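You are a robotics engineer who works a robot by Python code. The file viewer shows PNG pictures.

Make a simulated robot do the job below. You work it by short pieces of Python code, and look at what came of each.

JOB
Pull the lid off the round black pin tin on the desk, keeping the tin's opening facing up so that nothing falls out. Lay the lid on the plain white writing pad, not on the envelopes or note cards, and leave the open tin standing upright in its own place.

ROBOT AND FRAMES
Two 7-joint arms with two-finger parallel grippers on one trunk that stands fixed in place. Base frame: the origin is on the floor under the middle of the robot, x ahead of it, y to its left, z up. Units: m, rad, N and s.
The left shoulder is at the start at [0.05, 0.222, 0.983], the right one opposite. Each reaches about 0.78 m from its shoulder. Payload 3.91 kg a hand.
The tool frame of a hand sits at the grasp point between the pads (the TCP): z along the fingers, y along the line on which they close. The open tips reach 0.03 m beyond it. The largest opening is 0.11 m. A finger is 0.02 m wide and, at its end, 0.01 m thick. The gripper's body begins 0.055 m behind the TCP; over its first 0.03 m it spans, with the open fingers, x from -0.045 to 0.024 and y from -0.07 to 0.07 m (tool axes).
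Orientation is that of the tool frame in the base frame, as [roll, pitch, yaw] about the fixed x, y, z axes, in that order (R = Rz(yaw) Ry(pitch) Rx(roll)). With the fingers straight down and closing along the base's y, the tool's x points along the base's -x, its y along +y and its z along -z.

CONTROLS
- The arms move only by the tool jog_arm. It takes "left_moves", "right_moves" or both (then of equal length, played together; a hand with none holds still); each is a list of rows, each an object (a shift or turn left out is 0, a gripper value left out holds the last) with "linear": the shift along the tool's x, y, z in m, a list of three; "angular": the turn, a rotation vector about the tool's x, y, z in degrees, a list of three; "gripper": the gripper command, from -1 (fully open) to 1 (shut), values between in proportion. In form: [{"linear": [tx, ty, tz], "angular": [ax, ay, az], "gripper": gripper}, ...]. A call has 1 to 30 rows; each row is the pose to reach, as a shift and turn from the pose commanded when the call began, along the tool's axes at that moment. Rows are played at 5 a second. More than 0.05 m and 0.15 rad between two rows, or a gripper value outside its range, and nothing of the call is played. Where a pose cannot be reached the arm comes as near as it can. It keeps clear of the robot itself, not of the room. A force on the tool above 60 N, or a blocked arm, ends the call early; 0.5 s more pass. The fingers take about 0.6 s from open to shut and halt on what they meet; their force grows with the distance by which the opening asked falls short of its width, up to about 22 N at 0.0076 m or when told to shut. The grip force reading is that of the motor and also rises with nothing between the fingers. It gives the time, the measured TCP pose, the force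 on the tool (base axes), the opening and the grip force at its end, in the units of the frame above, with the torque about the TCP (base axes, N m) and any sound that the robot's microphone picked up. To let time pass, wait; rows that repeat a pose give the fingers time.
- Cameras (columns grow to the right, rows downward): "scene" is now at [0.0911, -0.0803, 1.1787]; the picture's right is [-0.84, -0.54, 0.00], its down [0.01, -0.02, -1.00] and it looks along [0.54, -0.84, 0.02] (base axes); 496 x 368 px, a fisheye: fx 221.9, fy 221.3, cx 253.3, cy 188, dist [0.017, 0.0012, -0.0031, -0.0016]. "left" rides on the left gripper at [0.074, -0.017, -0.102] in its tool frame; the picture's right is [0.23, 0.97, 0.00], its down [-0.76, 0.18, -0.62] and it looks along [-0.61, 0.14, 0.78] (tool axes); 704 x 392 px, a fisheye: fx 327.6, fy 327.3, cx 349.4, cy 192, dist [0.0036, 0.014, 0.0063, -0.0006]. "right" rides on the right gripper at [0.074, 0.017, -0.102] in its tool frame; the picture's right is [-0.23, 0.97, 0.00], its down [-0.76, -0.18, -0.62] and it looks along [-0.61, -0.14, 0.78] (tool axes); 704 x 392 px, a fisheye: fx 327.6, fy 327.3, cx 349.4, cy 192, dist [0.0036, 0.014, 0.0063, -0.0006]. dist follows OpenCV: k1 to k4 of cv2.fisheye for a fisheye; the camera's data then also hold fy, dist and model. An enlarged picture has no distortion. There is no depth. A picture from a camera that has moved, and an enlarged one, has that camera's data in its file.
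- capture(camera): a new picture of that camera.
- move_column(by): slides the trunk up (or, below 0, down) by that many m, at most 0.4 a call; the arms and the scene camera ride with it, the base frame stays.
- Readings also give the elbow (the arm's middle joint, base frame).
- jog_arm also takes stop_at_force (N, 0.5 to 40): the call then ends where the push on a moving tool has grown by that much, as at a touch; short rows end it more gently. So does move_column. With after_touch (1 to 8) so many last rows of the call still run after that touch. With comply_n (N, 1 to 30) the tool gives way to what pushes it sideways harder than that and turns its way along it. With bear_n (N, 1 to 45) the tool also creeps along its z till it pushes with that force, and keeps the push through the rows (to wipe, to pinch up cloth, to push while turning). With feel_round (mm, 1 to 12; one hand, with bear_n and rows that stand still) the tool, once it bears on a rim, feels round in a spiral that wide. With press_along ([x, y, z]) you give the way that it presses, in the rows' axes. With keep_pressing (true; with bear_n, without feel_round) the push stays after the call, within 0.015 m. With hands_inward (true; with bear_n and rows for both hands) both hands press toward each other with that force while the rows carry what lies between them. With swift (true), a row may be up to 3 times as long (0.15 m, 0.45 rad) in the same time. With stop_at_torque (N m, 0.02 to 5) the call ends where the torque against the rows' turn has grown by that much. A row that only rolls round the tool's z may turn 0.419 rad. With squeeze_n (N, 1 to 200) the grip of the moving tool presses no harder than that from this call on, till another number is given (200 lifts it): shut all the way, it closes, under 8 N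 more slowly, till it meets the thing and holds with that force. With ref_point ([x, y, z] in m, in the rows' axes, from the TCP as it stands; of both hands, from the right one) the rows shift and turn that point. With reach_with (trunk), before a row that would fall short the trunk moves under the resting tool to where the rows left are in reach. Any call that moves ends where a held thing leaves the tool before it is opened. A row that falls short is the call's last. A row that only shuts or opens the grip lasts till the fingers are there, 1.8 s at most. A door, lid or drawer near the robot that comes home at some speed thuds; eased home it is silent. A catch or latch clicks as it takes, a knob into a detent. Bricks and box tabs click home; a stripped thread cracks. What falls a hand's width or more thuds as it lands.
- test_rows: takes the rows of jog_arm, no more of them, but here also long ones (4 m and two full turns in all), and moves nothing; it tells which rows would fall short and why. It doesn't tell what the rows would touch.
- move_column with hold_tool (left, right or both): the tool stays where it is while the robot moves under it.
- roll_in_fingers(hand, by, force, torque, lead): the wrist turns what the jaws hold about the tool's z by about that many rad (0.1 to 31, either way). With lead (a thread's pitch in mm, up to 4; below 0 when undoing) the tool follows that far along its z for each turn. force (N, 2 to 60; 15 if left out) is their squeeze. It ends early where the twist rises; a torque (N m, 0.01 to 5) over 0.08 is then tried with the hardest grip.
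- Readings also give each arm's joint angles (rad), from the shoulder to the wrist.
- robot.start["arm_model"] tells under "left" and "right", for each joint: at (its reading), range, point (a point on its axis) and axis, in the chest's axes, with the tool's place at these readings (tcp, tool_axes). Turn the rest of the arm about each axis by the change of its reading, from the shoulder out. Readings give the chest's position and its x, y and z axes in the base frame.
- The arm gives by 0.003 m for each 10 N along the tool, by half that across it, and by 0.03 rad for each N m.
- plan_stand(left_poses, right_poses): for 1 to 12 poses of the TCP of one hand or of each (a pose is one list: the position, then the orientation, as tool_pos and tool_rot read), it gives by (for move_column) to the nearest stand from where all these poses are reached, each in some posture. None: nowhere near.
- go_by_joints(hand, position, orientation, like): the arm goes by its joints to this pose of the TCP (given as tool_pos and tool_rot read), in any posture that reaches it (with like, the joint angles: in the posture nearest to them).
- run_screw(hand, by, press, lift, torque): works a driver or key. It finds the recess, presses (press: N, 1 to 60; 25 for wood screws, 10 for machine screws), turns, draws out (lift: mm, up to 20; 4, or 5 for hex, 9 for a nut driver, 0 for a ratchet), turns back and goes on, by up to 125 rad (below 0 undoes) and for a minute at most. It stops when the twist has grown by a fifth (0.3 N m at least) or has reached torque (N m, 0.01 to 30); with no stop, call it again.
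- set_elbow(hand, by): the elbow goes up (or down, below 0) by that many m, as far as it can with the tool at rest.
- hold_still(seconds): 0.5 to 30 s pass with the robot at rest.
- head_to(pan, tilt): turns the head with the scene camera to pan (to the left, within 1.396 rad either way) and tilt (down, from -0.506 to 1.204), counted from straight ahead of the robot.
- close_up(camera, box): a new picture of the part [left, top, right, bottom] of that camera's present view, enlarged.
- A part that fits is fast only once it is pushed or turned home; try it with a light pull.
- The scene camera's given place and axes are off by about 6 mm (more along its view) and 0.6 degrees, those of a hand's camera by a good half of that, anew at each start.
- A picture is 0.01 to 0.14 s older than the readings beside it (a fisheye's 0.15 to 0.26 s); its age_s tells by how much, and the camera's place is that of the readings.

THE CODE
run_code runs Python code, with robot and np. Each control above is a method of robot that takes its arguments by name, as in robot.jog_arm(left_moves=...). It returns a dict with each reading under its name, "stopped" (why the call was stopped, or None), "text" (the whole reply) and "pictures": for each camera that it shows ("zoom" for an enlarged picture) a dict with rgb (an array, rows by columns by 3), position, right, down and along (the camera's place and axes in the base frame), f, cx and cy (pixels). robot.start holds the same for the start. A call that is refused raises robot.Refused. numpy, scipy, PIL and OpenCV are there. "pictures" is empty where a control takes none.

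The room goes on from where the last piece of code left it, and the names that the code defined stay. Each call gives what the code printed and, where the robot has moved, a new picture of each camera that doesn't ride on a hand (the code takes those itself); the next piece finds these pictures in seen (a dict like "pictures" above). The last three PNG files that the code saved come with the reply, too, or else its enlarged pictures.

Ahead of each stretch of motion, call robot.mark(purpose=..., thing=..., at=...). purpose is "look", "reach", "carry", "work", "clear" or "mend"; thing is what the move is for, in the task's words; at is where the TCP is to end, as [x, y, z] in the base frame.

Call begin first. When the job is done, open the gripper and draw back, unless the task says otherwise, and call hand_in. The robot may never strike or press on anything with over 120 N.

Request:
begin()

```text
The code runs in /workdir/runs/start0.
time: 0.0
left_tool_pos: [0.3388, -0.0359, 1.1266]
left_tool_rot: [3.14, 0.0, -3.141]
left_force: [0.1, -0.4, -0.4]
left_ft_torque: [0.0, 0.0, 0.03]
left_width: 0.1102
left_finger_force: 0.1
left_joint angles: [2.292, 0.026, -1.354, 1.164, -0.939, 2.011, -1.777]
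left_elbow: [0.2705, 0.2094, 1.1844]
right_tool_pos: [0.323, -0.3356, 1.0869]
right_tool_rot: [3.142, 0.001, 3.14]
right_force: [-0.1, -0.1, 0.7]
right_ft_torque: [0.02, -0.01, -0.01]
right_width: 0.1099
right_finger_force: 0.1
right_joint angles: [0.023, 2.334, 0.435, 1.7, 2.416, -1.806, 0.403]
right_elbow: [0.0617, -0.4334, 1.1975]
trunk travel left (down, up): [-0.225, 0.257]
chest position: [0.0005, -0.0003, 0.9834]
chest axes: [[1.0, 0.0, 0.0], [0.0, 1.0, 0.0], [0.0, 0.0, 1.0]]
head pan, tilt: [-1.004, -0.023]
at 0 s; pictures: scene
```

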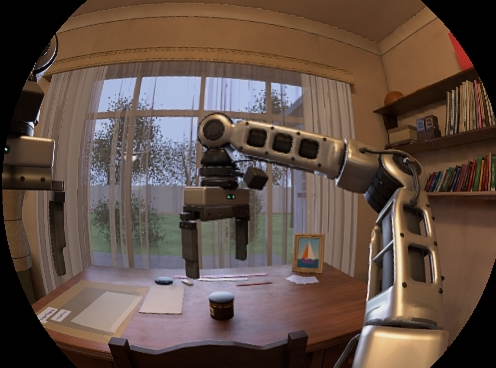

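```python
import json
print(robot.start.keys())
for k,v in robot.start.items():
    if k not in('pictures','text'): print(k, v)
p=robot.start['pictures']['scene']
print({k:v for k,v in p.items() if k!='rgb'})
r=robot.close_up(camera='scene', box=[20,230,340,368])
print(r['text'])
print({k:v for k,v in r['pictures']['zoom'].items() if k!='rgb'})
```

```text
dict_keys(['stopped', 'text', 'time', 'left_tool_pos', 'left_tool_rot', 'left_force', 'left_ft_torque', 'left_width', 'left_finger_force', 'left_joint angles', 'left_elbow', 'right_tool_pos', 'right_tool_rot', 'right_force', 'right_ft_torque', 'right_width', 'right_finger_force', 'right_joint angles', 'right_elbow', 'trunk travel left (down, up)', 'chest position', 'chest axes', 'head pan, tilt', 'pictures', 'arm_model'])
stopped None
time 0.0
left_tool_pos [0.3388, -0.0359, 1.1266]
left_tool_rot [3.14, 0.0, -3.141]
left_force [0.1, -0.4, -0.4]
left_ft_torque [0.0, 0.0, 0.03]
left_width 0.1102
left_finger_force 0.1
left_joint angles [2.292, 0.026, -1.354, 1.164, -0.939, 2.011, -1.777]
left_elbow [0.2705, 0.2094, 1.1844]
right_tool_pos [0.323, -0.3356, 1.0869]
right_tool_rot [3.142, 0.001, 3.14]
right_force [-0.1, -0.1, 0.7]
right_ft_torque [0.02, -0.01, -0.01]
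right_width 0.1099
right_finger_force 0.1
right_joint angles [0.023, 2.334, 0.435, 1.7, 2.416, -1.806, 0.403]
right_elbow [0.0617, -0.4334, 1.1975]
trunk travel left (down, up) [-0.225, 0.257]
chest position [0.0005, -0.0003, 0.9834]
chest axes [[1.0, 0.0, 0.0], [0.0, 1.0, 0.0], [0.0, 0.0, 1.0]]
head pan, tilt [-1.004, -0.023]
arm_model {'left': {'at': [2.29109, 0.02618, -1.35368, 1.16326, -0.93986, 2.00992, -1.77692], 'range': [[-1.15192, 2.96706], [-0.40143, 2.56563], [-2.56563, 2.56563], [0.03491, 2.51327], [-2.86234, 2.86234], [-2.00713, 2.00713], [-3.00197, 3.00197]], 'point': [[0.05, 0.1578, 0.0], [0.05, 0.2222, 0.0], [0.1171, 0.2246, 0.0589], [0.2711, 0.2105, 0.1998], [0.303, 0.1371, 0.2497], [0.3392, -0.0364, 0.333], [0.3392, -0.0364, 0.278]], 'axis': [[0.0, -1.0, 0.0], [-0.6596, 0.0, 0.7516], [-0.7514, -0.0262, -0.6594], [0.6484, -0.2153, -0.7303], [-0.185, 0.8859, -0.4255], [0.9788, 0.2048, 0.0008], [-0.0008, 0.0002, 1.0]], 'slides': [False, False, False, False, False, False, False], 'tcp': [0.3394, -0.0364, 0.143], 'tool_axes': [[-1.0, 0.0, -0.0008], [0.0, 1.0, -0.0002], [0.0008, -0.0002, -1.0]]}, 'right': {'at': [0.02286, 2.33281, 0.43459, 1.69978, 2.41466, -1.80624, 0.40317], 'range': [[-1.15192, 2.96706], [-0.40143, 2.56563], [-2.56563, 2.56563], [0.03491, 2.51327], [-2.86234, 2.86234], [-2.00713, 2.00713], [-3.00197, 3.00197]], 'point': [[0.05, -0.1578, 0.0], [0.05, -0.2222, 0.0], [0.0486, -0.2868, 0.0616], [0.0633, -0.4317, 0.2119], [0.1477, -0.4102, 0.248], [0.3229, -0.3355, 0.2938], [0.3229, -0.3355, 0.2388]], 'axis': [[0.0, -1.0, 0.0], [-0.9997, 0.0, -0.0229], [-0.0158, -0.7234, 0.6902], [-0.436, 0.6262, 0.6464], [0.8944, 0.3813, 0.2338], [0.3923, -0.9199, -0.0004], [0.0003, 0.0005, -1.0]], 'slides': [False, False, False, False, False, False, False], 'tcp':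 [0.3229, -0.3354, 0.1038], 'tool_axes': [[-1.0, 0.0001, -0.0003], [0.0001, 1.0, 0.0005], [0.0003, 0.0005, -1.0]]}}
{'position': array([ 0.0911, -0.0803,  1.1787]), 'right': array([-0.8438, -0.5367,  0.    ]), 'down': array([ 0.0125, -0.0196, -0.9997]), 'along': array([ 0.5365, -0.8436,  0.0232]), 'f': 221.9, 'cx': 253.3, 'cy': 188.0, 'fy': 221.3, 'dist': array([ 0.017 ,  0.0012, -0.0031, -0.0016]), 'model': 'fisheye', 'age_s': 0.184}
0.83 times; it has an f, cx and cy of its own
{'position': array([ 0.0911, -0.0803,  1.1787]), 'right': array([-0.8438, -0.5367,  0.    ]), 'down': array([ 0.0125, -0.0196, -0.9997]), 'along': array([ 0.5365, -0.8436,  0.0232]), 'f': 185.0, 'cx': 396.6, 'cy': 99.1, 'age_s': 0.184}
at 0 s; pictures: 002_zoom.png
```

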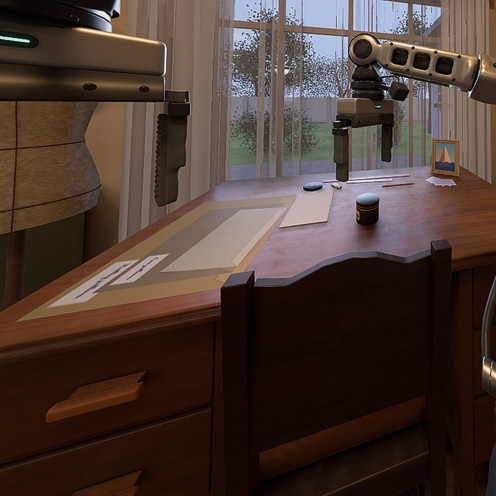

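```python
from PIL import Image
import cv2
def save(p,name,s=1):
    im=Image.fromarray(p['rgb'])
    if s!=1: im=im.resize((int(im.width*s),int(im.height*s)),Image.LANCZOS)
    im.save(name)
def info(p): return {k:v for k,v in p.items() if k!='rgb'}
L0=robot.capture(camera='left')['pictures']['left']; R0=robot.capture(camera='right')['pictures']['right']
print(info(L0)); print(info(R0))
save(L0,'L0.png',1.5); save(R0,'R0.png',1.5)
z=robot.close_up(camera='scene', box=[190,275,260,330])['pictures']['zoom']; save(z,'z.png',1.5); print(info(z))
```

```text
{'position': array([ 0.2646, -0.0551,  1.2279]), 'right': array([-0.2267,  0.9739,  0.0015]), 'down': array([0.7618, 0.1763, 0.6233]), 'along': array([ 0.6068,  0.1423, -0.782 ]), 'f': 327.6, 'cx': 349.4, 'cy': 192.0, 'fy': 327.3, 'dist': array([ 0.0036,  0.014 ,  0.0063, -0.0006]), 'model': 'fisheye', 'age_s': 0.213}
{'position': array([ 0.248 , -0.3191,  1.189 ]), 'right': array([0.2268, 0.9739, 0.0022]), 'down': array([ 0.7624, -0.1789,  0.6218]), 'along': array([ 0.606 , -0.1394, -0.7831]), 'f': 327.6, 'cx': 349.4, 'cy': 192.0, 'fy': 327.3, 'dist': array([ 0.0036,  0.014 ,  0.0063, -0.0006]), 'model': 'fisheye', 'age_s': 0.204}
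{'position': array([ 0.0911, -0.0803,  1.1787]), 'right': array([-0.8438, -0.5367,  0.    ]), 'down': array([ 0.0125, -0.0196, -0.9997]), 'along': array([ 0.5365, -0.8436,  0.0232]), 'f': 1323.7, 'cx': 450.0, 'cy': -532.0, 'age_s': 0.184}
at 0 s; pictures: L0.png, R0.png, z.png
```

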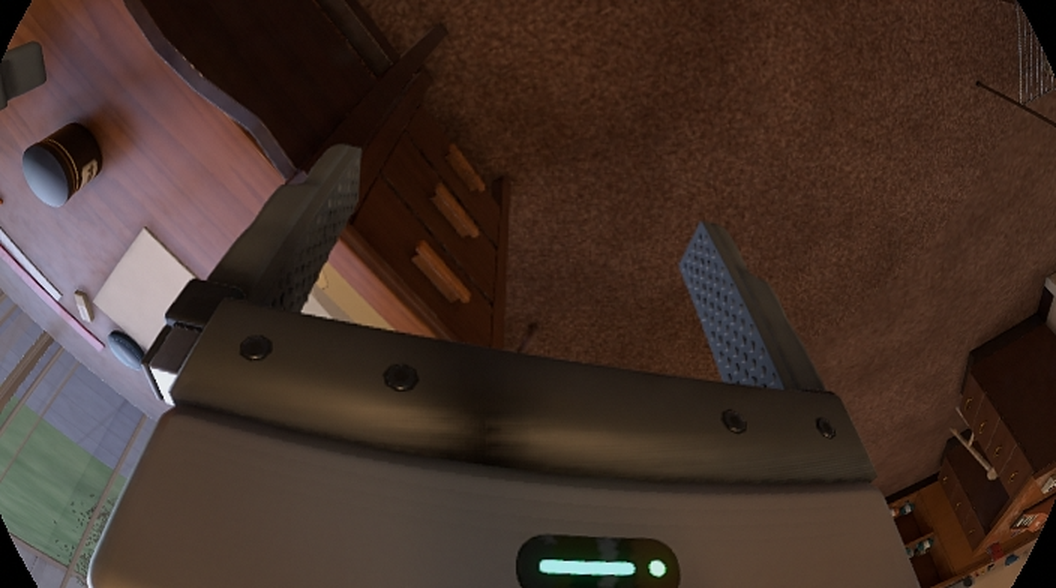

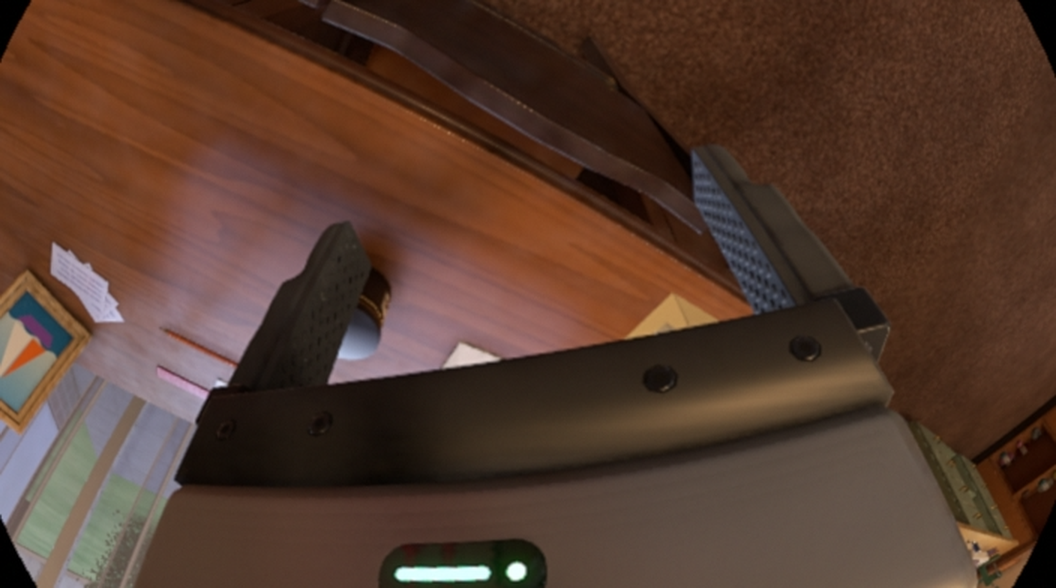

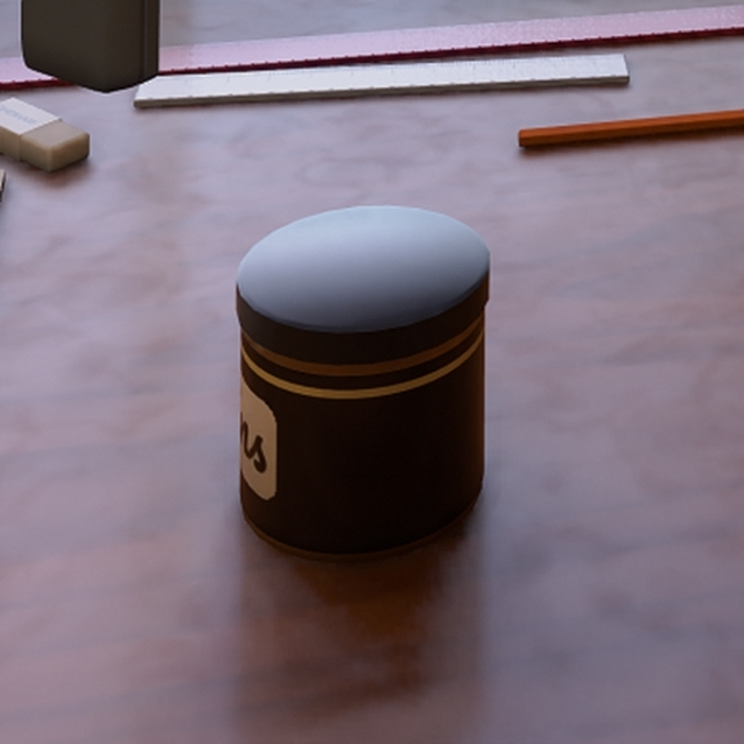

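```python
def ray(p,u,v):
    fy=p.get('fy',p['f'])
    x=(u-p['cx'])/p['f']; y=(v-p['cy'])/fy
    if p.get('model')=='fisheye':
        td=np.hypot(x,y); k=p['dist']; t=td
        for _ in range(30):
            t=t-(t*(1+k[0]*t**2+k[1]*t**4+k[2]*t**6+k[3]*t**8)-td)/(1+3*k[0]*t**2+5*k[1]*t**4+7*k[2]*t**6+9*k[3]*t**8)
        d=np.array([np.sin(t)*x/max(td,1e-9),np.sin(t)*y/max(td,1e-9),np.cos(t)])
    else: d=np.array([x,y,1.]); d/=np.linalg.norm(d)
    w=d[0]*np.array(p['right'])+d[1]*np.array(p['down'])+d[2]*np.array(p['along'])
    return np.array(p['position']),w/np.linalg.norm(w)
def proj(p,P):
    P=np.atleast_2d(P)-p['position']
    x=P@p['right'];y=P@p['down'];zz=P@p['along']
    fy=p.get('fy',p['f'])
    if p.get('model')=='fisheye':
        r=np.hypot(x,y);t=np.arctan2(r,zz);k=p['dist']
        td=t*(1+k[0]*t**2+k[1]*t**4+k[2]*t**6+k[3]*t**8)
        return np.c_[p['cx']+p['f']*td*x/r,p['cy']+fy*td*y/r]
    return np.c_[p['cx']+p['f']*x/zz,p['cy']+fy*y/zz]
def tri(*rs):
    A=np.zeros((3,3));b=np.zeros(3)
    for o,d in rs:
        M=np.eye(3)-np.outer(d,d);A+=M;b+=M@o
    P=np.linalg.solve(A,b)
    return P,[round(float(np.linalg.norm(np.cross(P-o,d))),4) for o,d in rs]
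def onz(p,u,v,z):
    o,d=ray(p,u,v); return o+d*(z-o[2])/d[2]
np.set_printoptions(precision=4,suppress=True)
ZS=z
ZL=robot.close_up(camera='left', box=[0,65,90,155])['pictures']['zoom']; save(ZL,'zl.png'); print(info(ZL),ZL['rgb'].shape)
ZR=robot.close_up(camera='right', box=[200,160,290,250])['pictures']['zoom']; save(ZR,'zr.png'); print(info(ZR),ZR['rgb'].shape)
ZP=robot.close_up(camera='scene', box=[110,255,210,335])['pictures']['zoom']; save(ZP,'zp.png',2); print(info(ZP),ZP['rgb'].shape)
```

```text
{'position': array([ 0.2646, -0.0551,  1.2279]), 'right': array([-0.2267,  0.9739,  0.0015]), 'down': array([0.7618, 0.1763, 0.6233]), 'along': array([ 0.6068,  0.1423, -0.782 ]), 'f': 848.5, 'cx': 1555.7, 'cy': 695.7, 'age_s': 0.213} (704, 704, 3)
{'position': array([ 0.248 , -0.3191,  1.189 ]), 'right': array([0.2268, 0.9739, 0.0022]), 'down': array([ 0.7624, -0.1789,  0.6218]), 'along': array([ 0.606 , -0.1394, -0.7831]), 'f': 2257.5, 'cx': 1117.4, 'cy': 253.5, 'age_s': 0.204} (704, 704, 3)
{'position': array([ 0.0911, -0.0803,  1.1787]), 'right': array([-0.8438, -0.5367,  0.    ]), 'down': array([ 0.0125, -0.0196, -0.9997]), 'along': array([ 0.5365, -0.8436,  0.0232]), 'f': 705.8, 'cx': 639.4, 'cy': -192.6, 'age_s': 0.184} (496, 496, 3)
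at 0 s; pictures: zl.png, zr.png, zp.png
```

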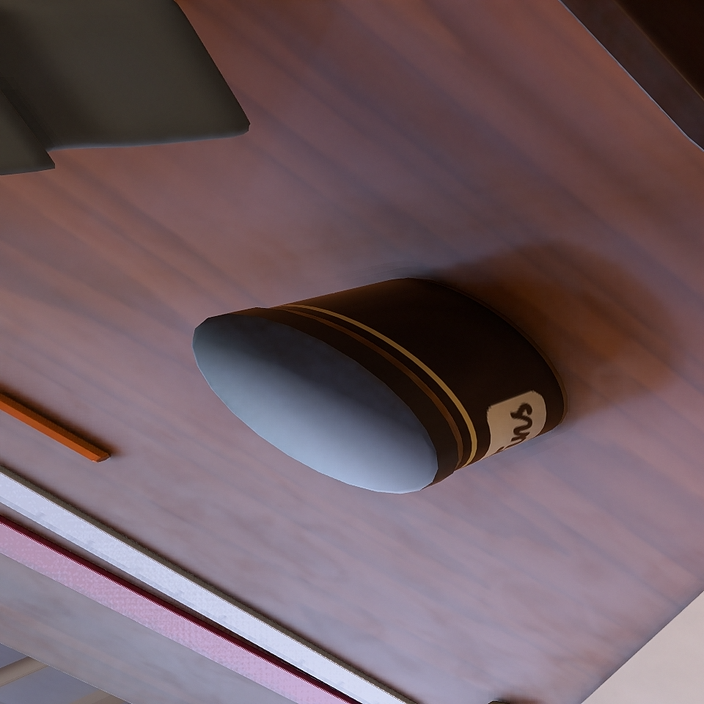

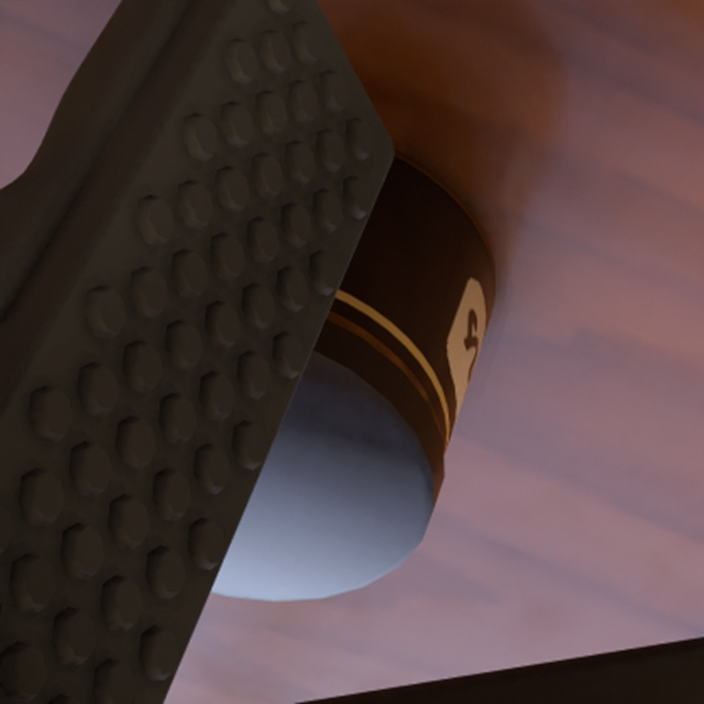

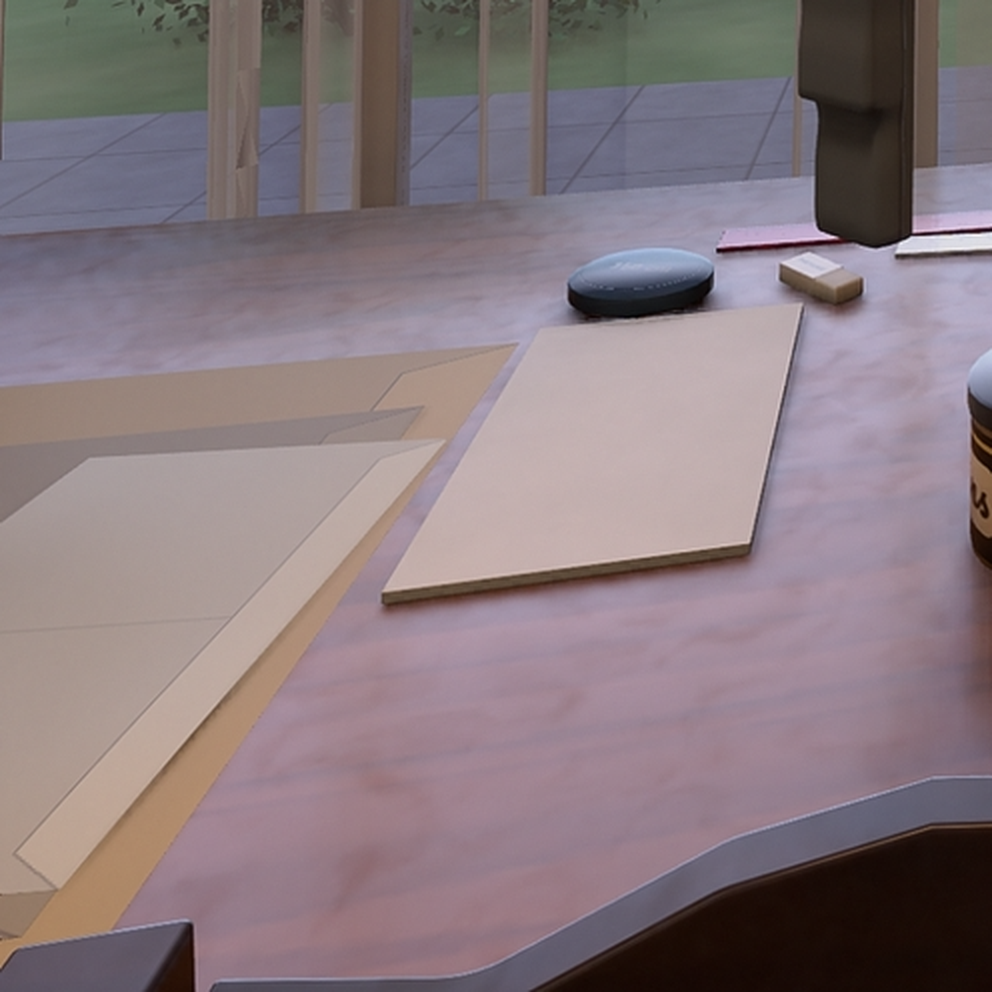

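```python
Z2=robot.close_up(camera='scene', box=[148,270,180,292])['pictures']['zoom']; save(Z2,'z2.png',1.5)
ZL2=robot.close_up(camera='left', box=[40,140,150,260])['pictures']['zoom']; save(ZL2,'zl2.png',1.3); print(info(ZL2))
S0=robot.start['pictures']['scene']
print('lid centre',tri(ray(ZS,363/1.5,268/1.5),ray(ZL,316,404)))
print('pad corner', tri(ray(ZP,751/2,543/2),ray(L0,145/1.5,227/1.5),ray(R0,461/1.5,342/1.5)))
print('pencil end', tri(ray(ZS,520/1.5,137/1.5),ray(ZL,105,457)))
print('label s', tri(ray(ZS,257/1.5,455/1.5),ray(ZL,521,411),ray(ZR,472,330)))
ZC=robot.close_up(camera='scene', box=[95,310,325,368])['pictures']['zoom']; save(ZC,'zc.png',2); print(info(ZC))
```

```text
{'position': array([ 0.2646, -0.0551,  1.2279]), 'right': array([-0.2267,  0.9739,  0.0015]), 'down': array([0.7618, 0.1763, 0.6233]), 'along': array([ 0.6068,  0.1423, -0.782 ]), 'f': 1051.9, 'cx': 1433.7, 'cy': 313.8, 'age_s': 0.213}
lid centre (array([ 0.5221, -0.5687,  0.8493]), [0.003, 0.003])
pad corner (array([ 0.6248, -0.4818,  0.7821]), [0.0061, 0.0061, 0.0001])
pencil end (array([ 0.6311, -0.7973,  0.779 ]), [0.0036, 0.0036])
label s (array([ 0.5345, -0.5333,  0.8033]), [0.0038, 0.004, 0.0002])
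{'position': array([ 0.0911, -0.0803,  1.1787]), 'right': array([-0.8438, -0.5367,  0.    ]), 'down': array([ 0.0125, -0.0196, -0.9997]), 'along': array([ 0.5365, -0.8436,  0.0232]), 'f': 304.1, 'cx': 364.0, 'cy': -54.0, 'age_s': 0.184}
at 0 s; pictures: z2.png, zl2.png, zc.png
```

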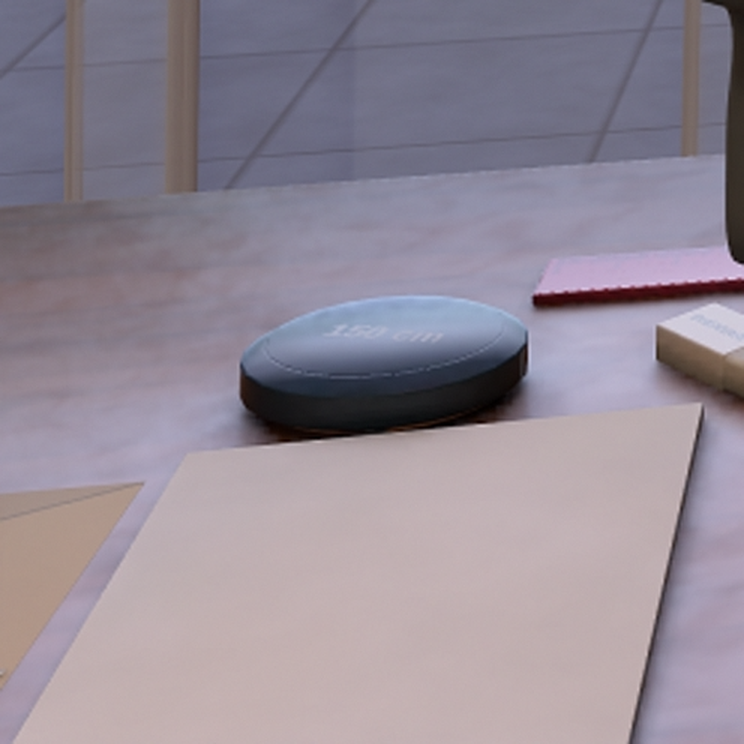

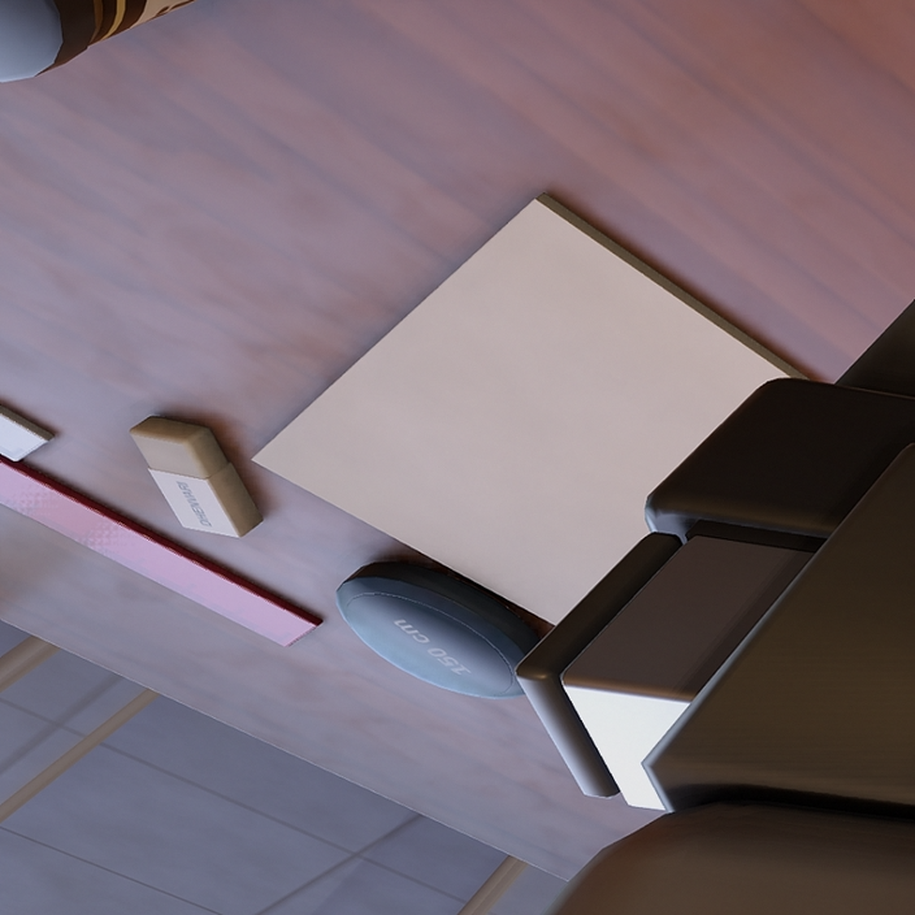

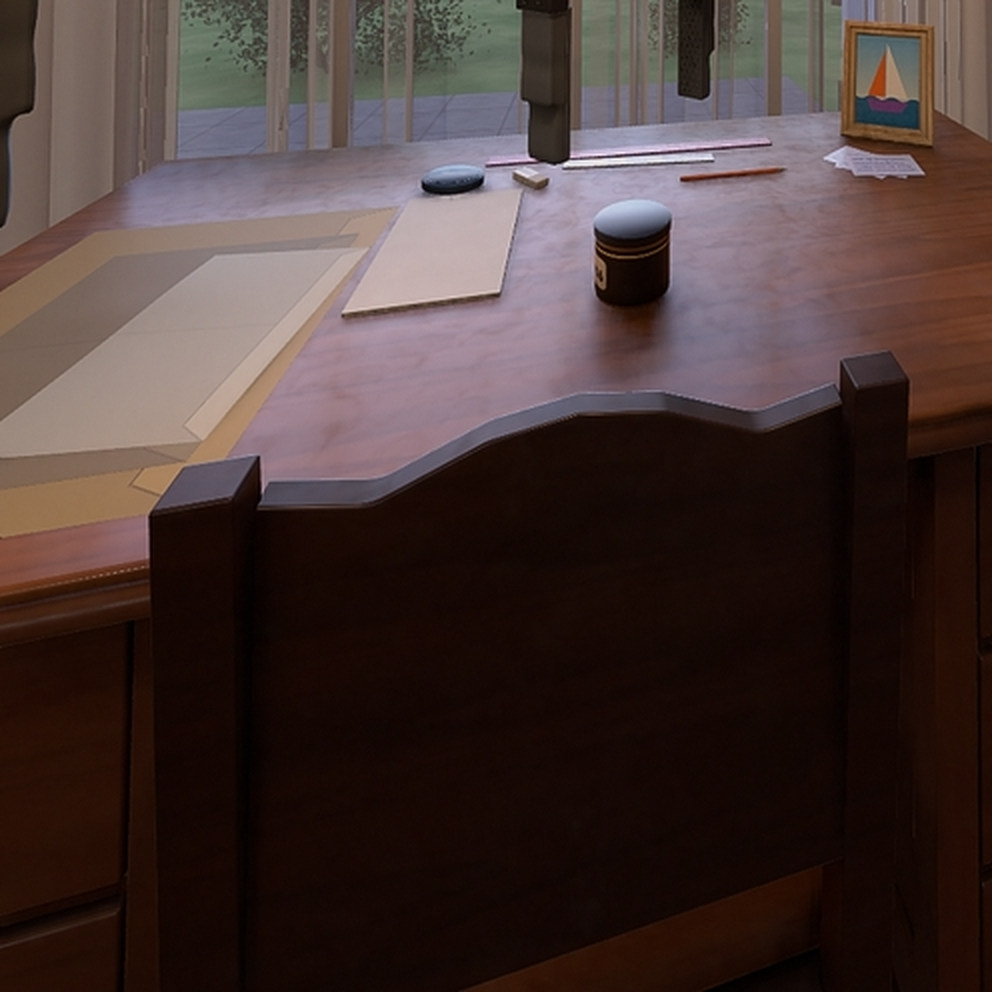

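```python
ZRc=robot.close_up(camera='right', box=[170,0,500,190])['pictures']['zoom']; save(ZRc,'a.png',1.5); print(info(ZRc))
ZLc=robot.close_up(camera='left', box=[70,0,240,170])['pictures']['zoom']; save(ZLc,'b.png',1.5); print(info(ZLc))
ZG=robot.close_up(camera='scene', box=[160,100,290,290])['pictures']['zoom']; save(ZG,'c.png',2); print(info(ZG))
for n,(u,v) in dict(nr=(751,543),nl=(383,592),fl=(541,328),fr=(804,304)).items():
    print('pad',n,onz(ZP,u/2,v/2,0.783))
print(tri(ray(ZP,804/2,304/2),ray(ZL2,252/1.3,459/1.3)), tri(ray(ZP,751/2,543/2),ray(ZL2,537/1.3,198/1.3)))
```

```text
{'position': array([ 0.248 , -0.3191,  1.189 ]), 'right': array([0.2268, 0.9739, 0.0022]), 'down': array([ 0.7624, -0.1789,  0.6218]), 'along': array([ 0.606 , -0.1394, -0.7831]), 'f': 559.4, 'cx': 389.0, 'cy': 562.0, 'age_s': 0.204}
{'position': array([ 0.2646, -0.0551,  1.2279]), 'right': array([-0.2267,  0.9739,  0.0015]), 'down': array([0.7618, 0.1763, 0.6233]), 'along': array([ 0.6068,  0.1423, -0.782 ]), 'f': 728.9, 'cx': 956.9, 'cy': 706.5, 'age_s': 0.213}
{'position': array([ 0.0911, -0.0803,  1.1787]), 'right': array([-0.8438, -0.5367,  0.    ]), 'down': array([ 0.0125, -0.0196, -0.9997]), 'along': array([ 0.5365, -0.8436,  0.0232]), 'f': 509.7, 'cx': 324.8, 'cy': 227.0, 'age_s': 0.184}
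pad nr [ 0.6279 -0.4895  0.783 ]
pad nl [ 0.7304 -0.3859  0.783 ]
pad fl [ 0.899  -0.5508  0.783 ]
pad fr [ 0.7945 -0.6528  0.783 ]
(array([ 0.8076, -0.6599,  0.7729]), [0.0044, 0.0044]) (array([ 0.6285, -0.4854,  0.7797]), [0.0053, 0.0053])
at 0 s; pictures: a.png, b.png, c.png
```

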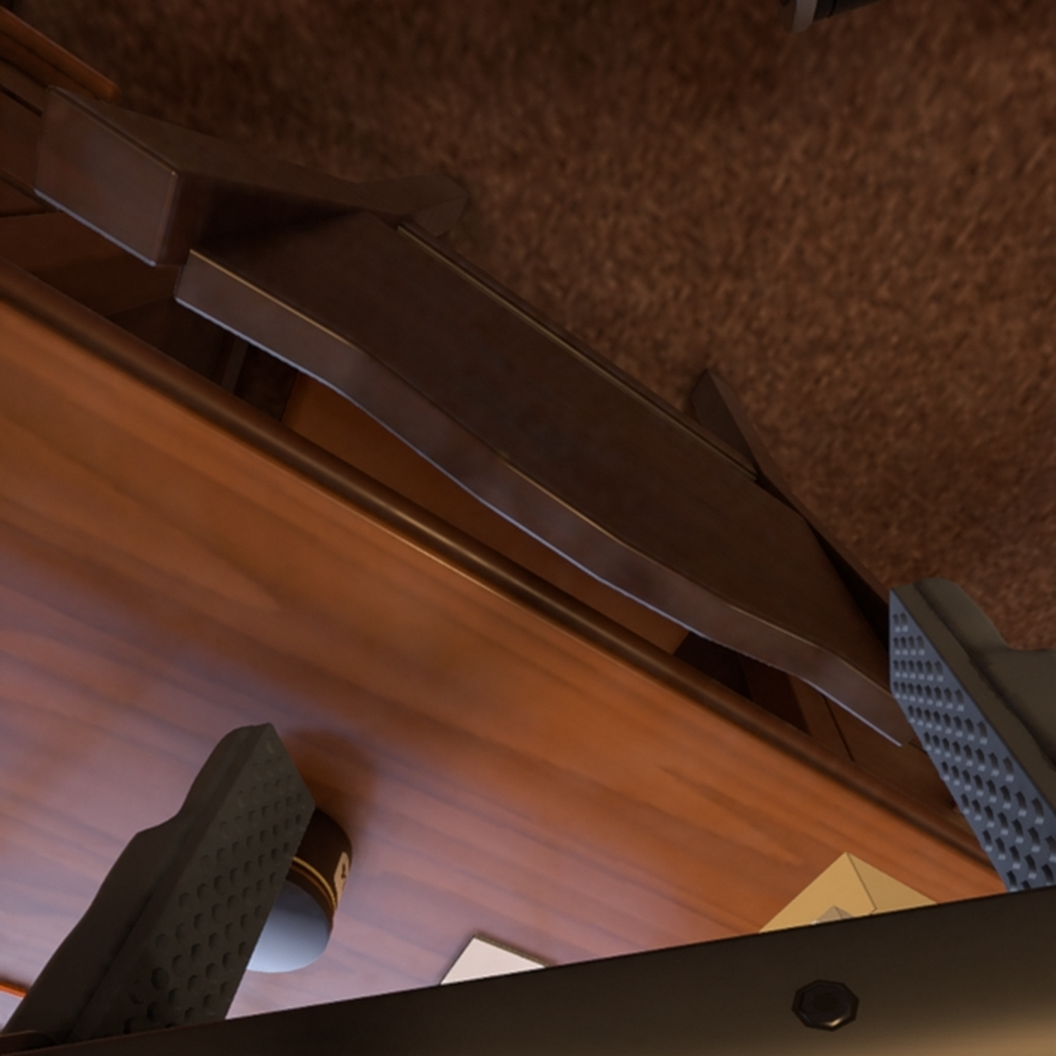

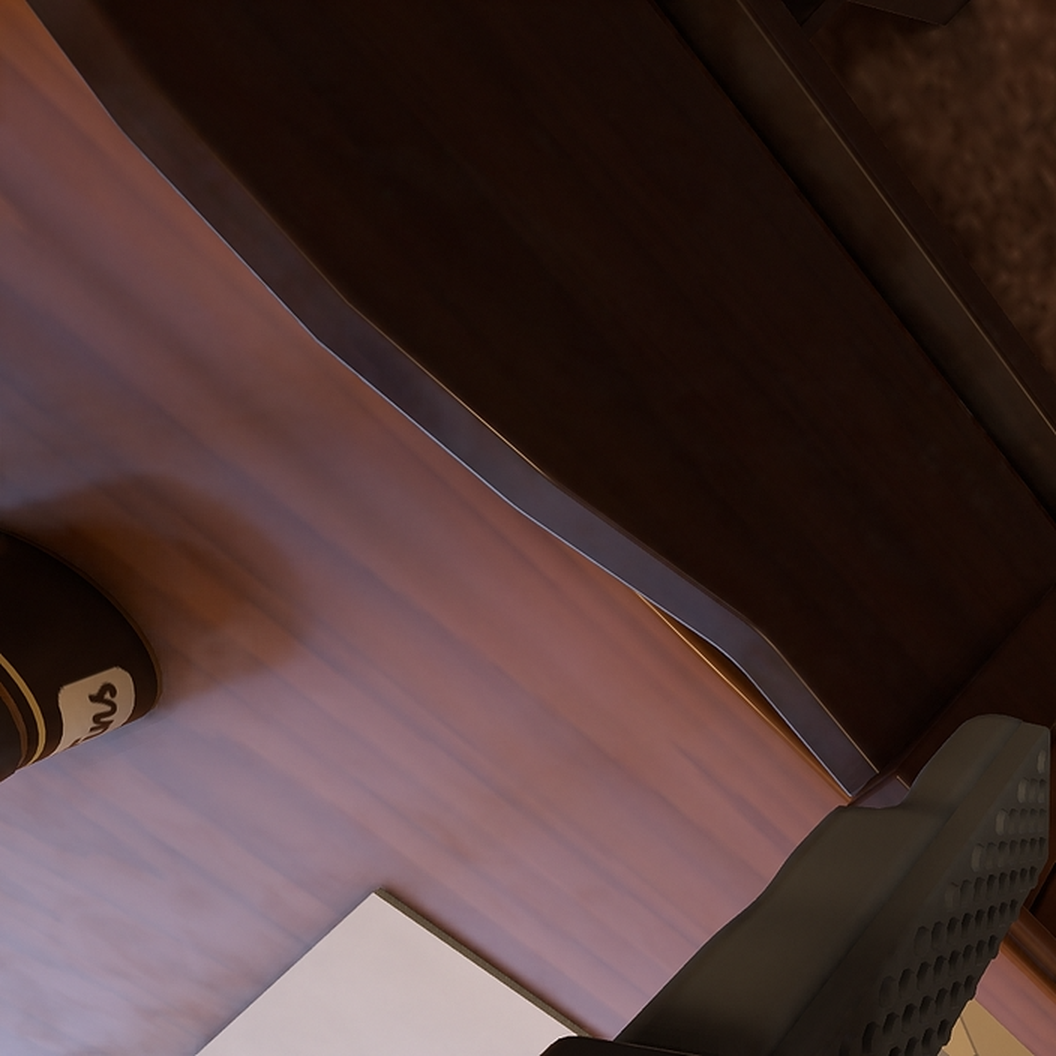

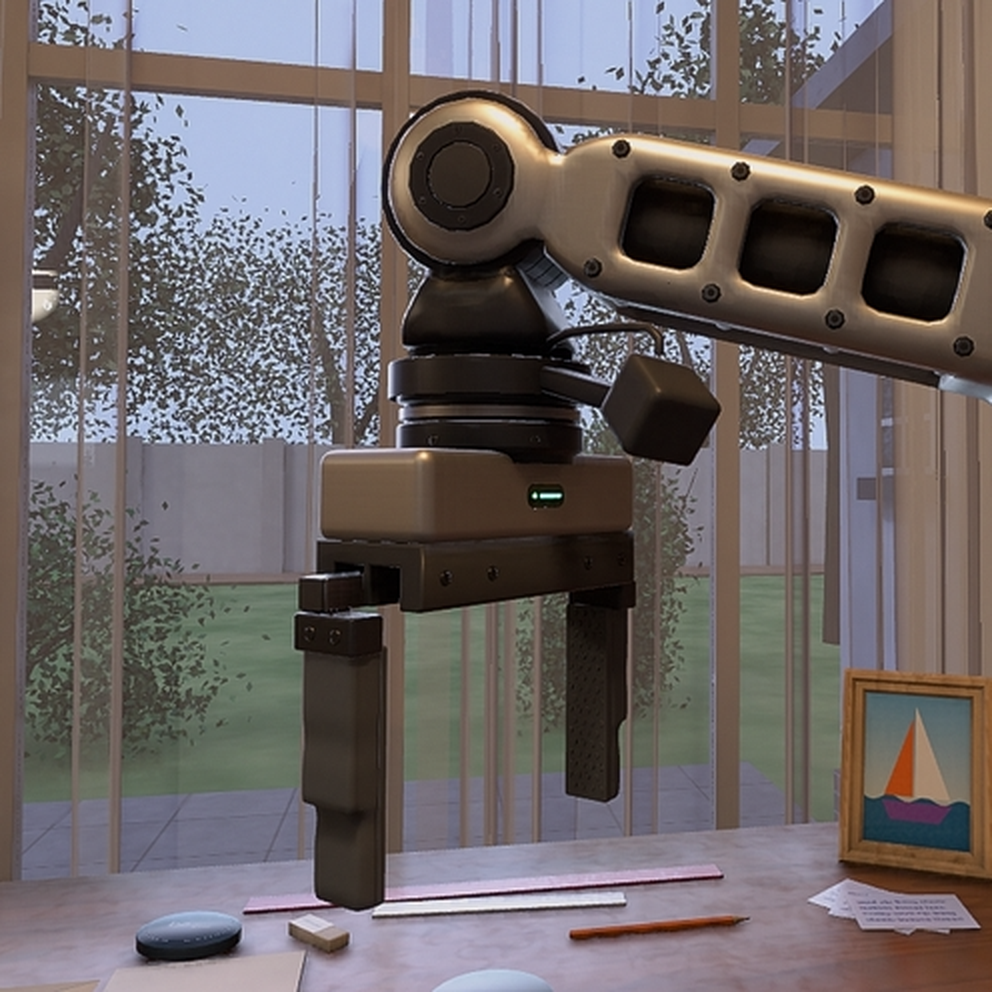

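```python
c=lambda u,v: ray(ZC,u/2,v/2); a=lambda u,v: ray(ZRc,u/1.5,v/1.5); b=lambda u,v: ray(ZLc,u/1.5,v/1.5)
print('R post', tri(c(857,389),a(176,172)), tri(c(908,380),a(52,88)), tri(c(841,360),a(158,265)), tri(c(891,351),a(35,190)))
print('rail R', tri(c(836,386),a(177,298)))
print('rail L', tri(c(267,481),a(900,744),b(850,796)))
print('crest', tri(c(580,393),b(318,340)), tri(c(664,391),b(126,133)), tri(c(580,393),a(600,578)),tri(c(664,391),a(478,497)))
for uv in [(150,515),(230,502),(259,456),(183,468)]: print('Lpost',onz(ZC,uv[0]/2,uv[1]/2,0.87))
for uv in [(0,300),(500,580),(990,890)]: print('desk edge',onz(ZRc,uv[0]/1.5,uv[1]/1.5,0.775))
for uv in [(843,135),(932,146)]: print('frame',onz(ZC,uv[0]/2,uv[1]/2,0.775))
for uv in [(823,158),(925,176)]: print('cards',onz(ZC,uv[0]/2,uv[1]/2,0.775))
# tin outline in the scene zoom
top=[(237,283),(240,262),(270,231),(320,212),(380,205),(440,213),(478,233),(490,255),(480,286),(440,314),(390,329),(340,333),(290,326),(252,307)]
for zt in (0.845,0.85,0.855):
    P=np.array([onz(ZS,u/1.5,v/1.5,zt)[:2] for u,v in top]); A=np.c_[2*P,np.ones(len(P))]; s=np.linalg.lstsq(A,(P**2).sum(1),rcond=None)[0]; r=np.sqrt(s[2]+s[0]**2+s[1]**2)
    print(zt,s[:2],r,np.round(np.linalg.norm(P-s[:2],axis=1)*1000,1))
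```

```text
R post (array([ 0.2219, -0.4263,  0.8965]), [0.0001, 0.0001]) (array([ 0.199 , -0.449 ,  0.8963]), [0.0004, 0.0004]) (array([ 0.2391, -0.4428,  0.896 ]), [0.0007, 0.0007]) (array([ 0.2157, -0.4672,  0.8956]), [0.0012, 0.0012])
rail R (array([ 0.2472, -0.4527,  0.8702]), [0.0013, 0.0013])
rail L (array([ 0.4759, -0.2242,  0.868 ]), [0.0057, 0.0021, 0.0059])
crest (array([ 0.3604, -0.3365,  0.8896]), [0.0053, 0.0053]) (array([ 0.3258, -0.3719,  0.8817]), [0.0055, 0.0055]) (array([ 0.3584, -0.3386,  0.895 ]), [0.0006, 0.0006]) (array([ 0.324 , -0.3739,  0.8871]), [0.0004, 0.0004])
Lpost [ 0.5079 -0.1894  0.87  ]
Lpost [ 0.4819 -0.2139  0.87  ]
Lpost [ 0.5005 -0.2333  0.87  ]
Lpost [ 0.5271 -0.2077  0.87  ]
desk edge [ 0.2323 -0.5635  0.775 ]
desk edge [ 0.3938 -0.3954  0.775 ]
desk edge [ 0.6683 -0.1405  0.775 ]
frame [ 0.5009 -1.1028  0.775 ]
frame [ 0.356  -1.1367  0.775 ]
cards [ 0.491 -0.993  0.775]
cards [ 0.3359 -1.0145  0.775 ]
0.845 [ 0.5313 -0.5823] 0.04113407709540874 [40.9 41.2 42.  41.4 40.7 40.6 41.  41.2 41.5 41.4 41.2 41.  40.9 40.7]
0.85 [ 0.5247 -0.5748] 0.040517743905491406 [40.3 40.6 41.4 40.7 40.1 40.  40.4 40.6 40.9 40.8 40.6 40.4 40.3 40.1]
0.855 [ 0.5181 -0.5673] 0.039901410715564696 [39.7 40.  40.7 40.1 39.5 39.4 39.8 39.9 40.3 40.2 40.  39.8 39.6 39.5]
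at 0 s; pictures: none, as the robot has not moved
```

```python
from scipy.spatial.transform import Rotation as Rot, Slerp
from scipy.interpolate import CubicSpline, PchipInterpolator
def Rm(rpy): return Rot.from_euler('xyz',rpy).as_matrix()
def rpy(R): return list(Rot.from_matrix(R).as_euler('xyz'))
def Rtilt(head,tilt,camup=False):
    h=np.radians(head);t=np.radians(tilt)
    f=np.array([np.cos(h),np.sin(h),0]); zz=f*np.sin(t)+np.array([0,0,-np.cos(t)]); y=np.array([-np.sin(h),np.cos(h),0])
    if camup: y=-y
    return np.c_[np.cross(y,zz),y,zz]
state=dict(robot.start)
def pose(h): return np.array(state[h+'_tool_pos']),Rm(state[h+'_tool_rot'])
def row(h,P,R,g=None,base=None):
    p0,R0_=base or pose(h)
    d={'linear':[float(x) for x in R0_.T@(np.array(P)-p0)],'angular':[float(x) for x in np.degrees(Rot.from_matrix(R0_.T@R).as_rotvec())]}
    if g is not None: d['gripper']=float(g)
    return d
def ps(P,R): return [float(x) for x in list(P)+rpy(R)]
for name,kw in dict(
  L_tin=dict(left_poses=[ps([0.515,-0.555,0.81],Rtilt(-59,85,True))]),
  L_pad=dict(left_poses=[ps([0.70,-0.44,0.80],Rtilt(-45,75,True))]),
  L_mid=dict(left_poses=[ps([0.44,-0.335,1.0],Rtilt(-90,90,True))]),
  R_tin=dict(right_poses=[ps([0.507,-0.57,0.865],Rtilt(0,50))]),
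  R_mid=dict(right_poses=[ps([0.425,-0.35,1.07],Rtilt(0,50))]),
  R_pad=dict(right_poses=[ps([0.71,-0.484,0.81],Rtilt(-21,50))]),
  R_pad2=dict(right_poses=[ps([0.72,-0.494,0.81],Rtilt(-21,50))]),
  R_pad45=dict(right_poses=[ps([0.71,-0.484,0.81],Rtilt(-21,45))]),
  ).items():
    print(name, robot.plan_stand(**kw)['text'])
t=robot.test_rows(right_moves=[row('right',[0.45,-0.57,0.92],Rtilt(0,50)),row('right',[0.507,-0.57,0.865],Rtilt(0,50)),row('right',[0.50,-0.55,1.0],Rtilt(0,50)),row('right',[0.425,-0.35,1.07],Rtilt(0,50)),row('right',[0.425,-0.35,1.07],Rtilt(0,50)),row('right',[0.425,-0.35,1.11],Rtilt(0,50)),row('right',[0.69,-0.484,0.90],Rtilt(-21,50)),row('right',[0.71,-0.484,0.81],Rtilt(-21,50))],
  left_moves=[row('left',[0.44,-0.24,1.0],Rtilt(-90,90,True))]*4+[row('left',[0.44,-0.335,1.0],Rtilt(-90,90,True))]*4)
print(t)
```

```text
code7:22: UserWarning: Gimbal lock detected. Setting third angle to zero since it is not possible to uniquely determine all angles.
  L_mid=dict(left_poses=[ps([0.44,-0.335,1.0],Rtilt(-90,90,True))]),
L_tin by: None
L_pad by: None
L_mid by: 0.0
R_tin by: 0.0
R_mid by: 0.0
R_pad by: None
R_pad2 by: None
R_pad45 by: None
{'stopped': None, 'text': 'every row is in reach', 'every row is in reach': '', 'pictures': {}}
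at 0 s; pictures: scene
```

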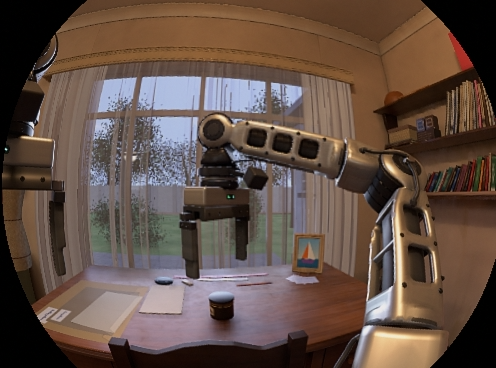

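```python
import warnings; warnings.filterwarnings('ignore')
def tcp_from_corner(C,R): return np.array(C)-0.03*R[:,2]-0.01*R[:,0]
sh=np.array([0.05,-0.2222,0.9834])
for tilt in (45,50,55,60):
    for D in (0.70,0.715,0.73,0.745,0.76):
        hd=-22; C=np.r_[sh[:2]+D*np.array([np.cos(np.radians(hd)),np.sin(np.radians(hd))]),0.783]
        R=Rtilt(hd,tilt); P=tcp_from_corner(C,R)
        W=P-0.19*R[:,2]
        t=robot.test_rows(right_moves=[row('right',[0.425,-0.35,1.11],Rtilt(0,tilt)),row('right',P+[-0.02,0,0.08],R),row('right',P,R)])
        print(tilt,D,C,round(np.linalg.norm(W-sh),3),robot.plan_stand(right_poses=[ps(P,R)])['text'],'|',t['text'][:200])
```

```text
45 0.7 [ 0.699  -0.4844  0.783 ] 0.553 by: 0.0 | right hand would fall short: row 3 (row 3: joint 1, 2 at its end (1 is at the shoulder); short by 0.015 m and 0.0 rad; another posture of the arm reaches the last pose; with reach_with the robot looks
45 0.715 [ 0.7129 -0.49    0.783 ] 0.568 by: None | right hand would fall short: row 3 (row 3: joint 1, 2 at its end (1 is at the shoulder); short by 0.04 m and 0.0 rad; another posture of the arm reaches the last pose; with reach_with the robot looks 
45 0.73 [ 0.7268 -0.4957  0.783 ] 0.583 by: None | right hand would fall short: row 3 (row 3: joint 1, 2 at its end (1 is at the shoulder); short by 0.079 m and 0.0 rad; another posture of the arm reaches the last pose; with reach_with the robot looks
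45 0.745 [ 0.7408 -0.5013  0.783 ] 0.598 by: None | right hand would fall short: row 2, 3 (row 2: joint 1, 2 at its end (1 is at the shoulder); short by 0.016 m and 0.017 rad; no clear posture reaches the last pose from here; with reach_with the robot 
45 0.76 [ 0.7547 -0.5069  0.783 ] 0.613 by: None | right hand would fall short: row 2, 3 (row 2: joint 1, 2 at its end (1 is at the shoulder); short by 0.032 m and 0.035 rad; no clear posture reaches the last pose from here; with reach_with the robot 
50 0.7 [ 0.699  -0.4844  0.783 ] 0.54 by: 0.0 | right hand would fall short: row 3 (row 3: joint 1, 2 at its end (1 is at the shoulder); short by 0.006 m and 0.0 rad; another posture of the arm reaches the last pose; with reach_with the robot looks
50 0.715 [ 0.7129 -0.49    0.783 ] 0.555 by: 0.0 | right hand would fall short: row 3 (row 3: joint 1, 2 at its end (1 is at the shoulder); short by 0.026 m and 0.0 rad; another posture of the arm reaches the last pose; with reach_with the robot looks
50 0.73 [ 0.7268 -0.4957  0.783 ] 0.57 by: None | right hand would fall short: row 3 (row 3: joint 1, 2 at its end (1 is at the shoulder); short by 0.053 m and 0.0 rad; another posture of the arm reaches the last pose; with reach_with the robot looks
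50 0.745 [ 0.7408 -0.5013  0.783 ] 0.585 by: None | right hand would fall short: row 2, 3 (row 2: joint 1, 2 at its end (1 is at the shoulder); short by 0.004 m and 0.0 rad; another posture of the arm reaches the last pose; with reach_with the robot lo
50 0.76 [ 0.7547 -0.5069  0.783 ] 0.6 by: None | right hand would fall short: row 2, 3 (row 2: joint 1, 2 at its end (1 is at the shoulder); short by 0.02 m and 0.017 rad; no clear posture reaches the last pose from here; with reach_with the robot l
55 0.7 [ 0.699  -0.4844  0.783 ] 0.53 by: 0.0 | every row is in reach
55 0.715 [ 0.7129 -0.49    0.783 ] 0.545 by: 0.0 | right hand would fall short: row 3 (row 3: joint 1, 2 at its end (1 is at the shoulder); short by 0.016 m and 0.0 rad; another posture of the arm reaches the last pose; with reach_with the robot looks
55 0.73 [ 0.7268 -0.4957  0.783 ] 0.559 by: -0.1 | right hand would fall short: row 3 (row 3: joint 1, 2 at its end (1 is at the shoulder); short by 0.04 m and 0.0 rad; another posture of the arm reaches the last pose; with reach_with the robot looks 
55 0.745 [ 0.7408 -0.5013  0.783 ] 0.574 by: None | right hand would fall short: row 3 (row 3: joint 1, 2 at its end (1 is at the shoulder); short by 0.065 m and 0.0 rad; another posture of the arm reaches the last pose; with reach_with the robot looks
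55 0.76 [ 0.7547 -0.5069  0.783 ] 0.589 by: None | right hand would fall short: row 2, 3 (row 2: joint 1, 2 at its end (1 is at the shoulder); short by 0.008 m and 0.0 rad; the last pose is in reach with the trunk moved by -0.05 m; with reach_with the
60 0.7 [ 0.699  -0.4844  0.783 ] 0.521 by: -0.1 | every row is in reach
60 0.715 [ 0.7129 -0.49    0.783 ] 0.536 by: -0.1 | right hand would fall short: row 3 (row 3: joint 1, 2 at its end (1 is at the shoulder); short by 0.014 m and 0.0 rad; another posture of the arm reaches the last pose; with reach_with the robot looks
60 0.73 [ 0.7268 -0.4957  0.783 ] 0.551 by: -0.1 | right hand would fall short: row 3 (row 3: joint 1, 2 at its end (1 is at the shoulder); short by 0.033 m and 0.0 rad; another posture of the arm reaches the last pose; with reach_with the robot looks
60 0.745 [ 0.7408 -0.5013  0.783 ] 0.565 by: None | right hand would fall short: row 3 (row 3: joint 1, 2 at its end (1 is at the shoulder); short by 0.056 m and 0.0 rad; another posture of the arm reaches the last pose; with reach_with the robot looks
60 0.76 [ 0.7547 -0.5069  0.783 ] 0.58 by: None | right hand would fall short: row 3 (row 3: joint 1, 2 at its end (1 is at the shoulder); short by 0.079 m and 0.0 rad; another posture of the arm reaches the last pose; with reach_with the robot looks
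at 0 s; pictures: scene
```

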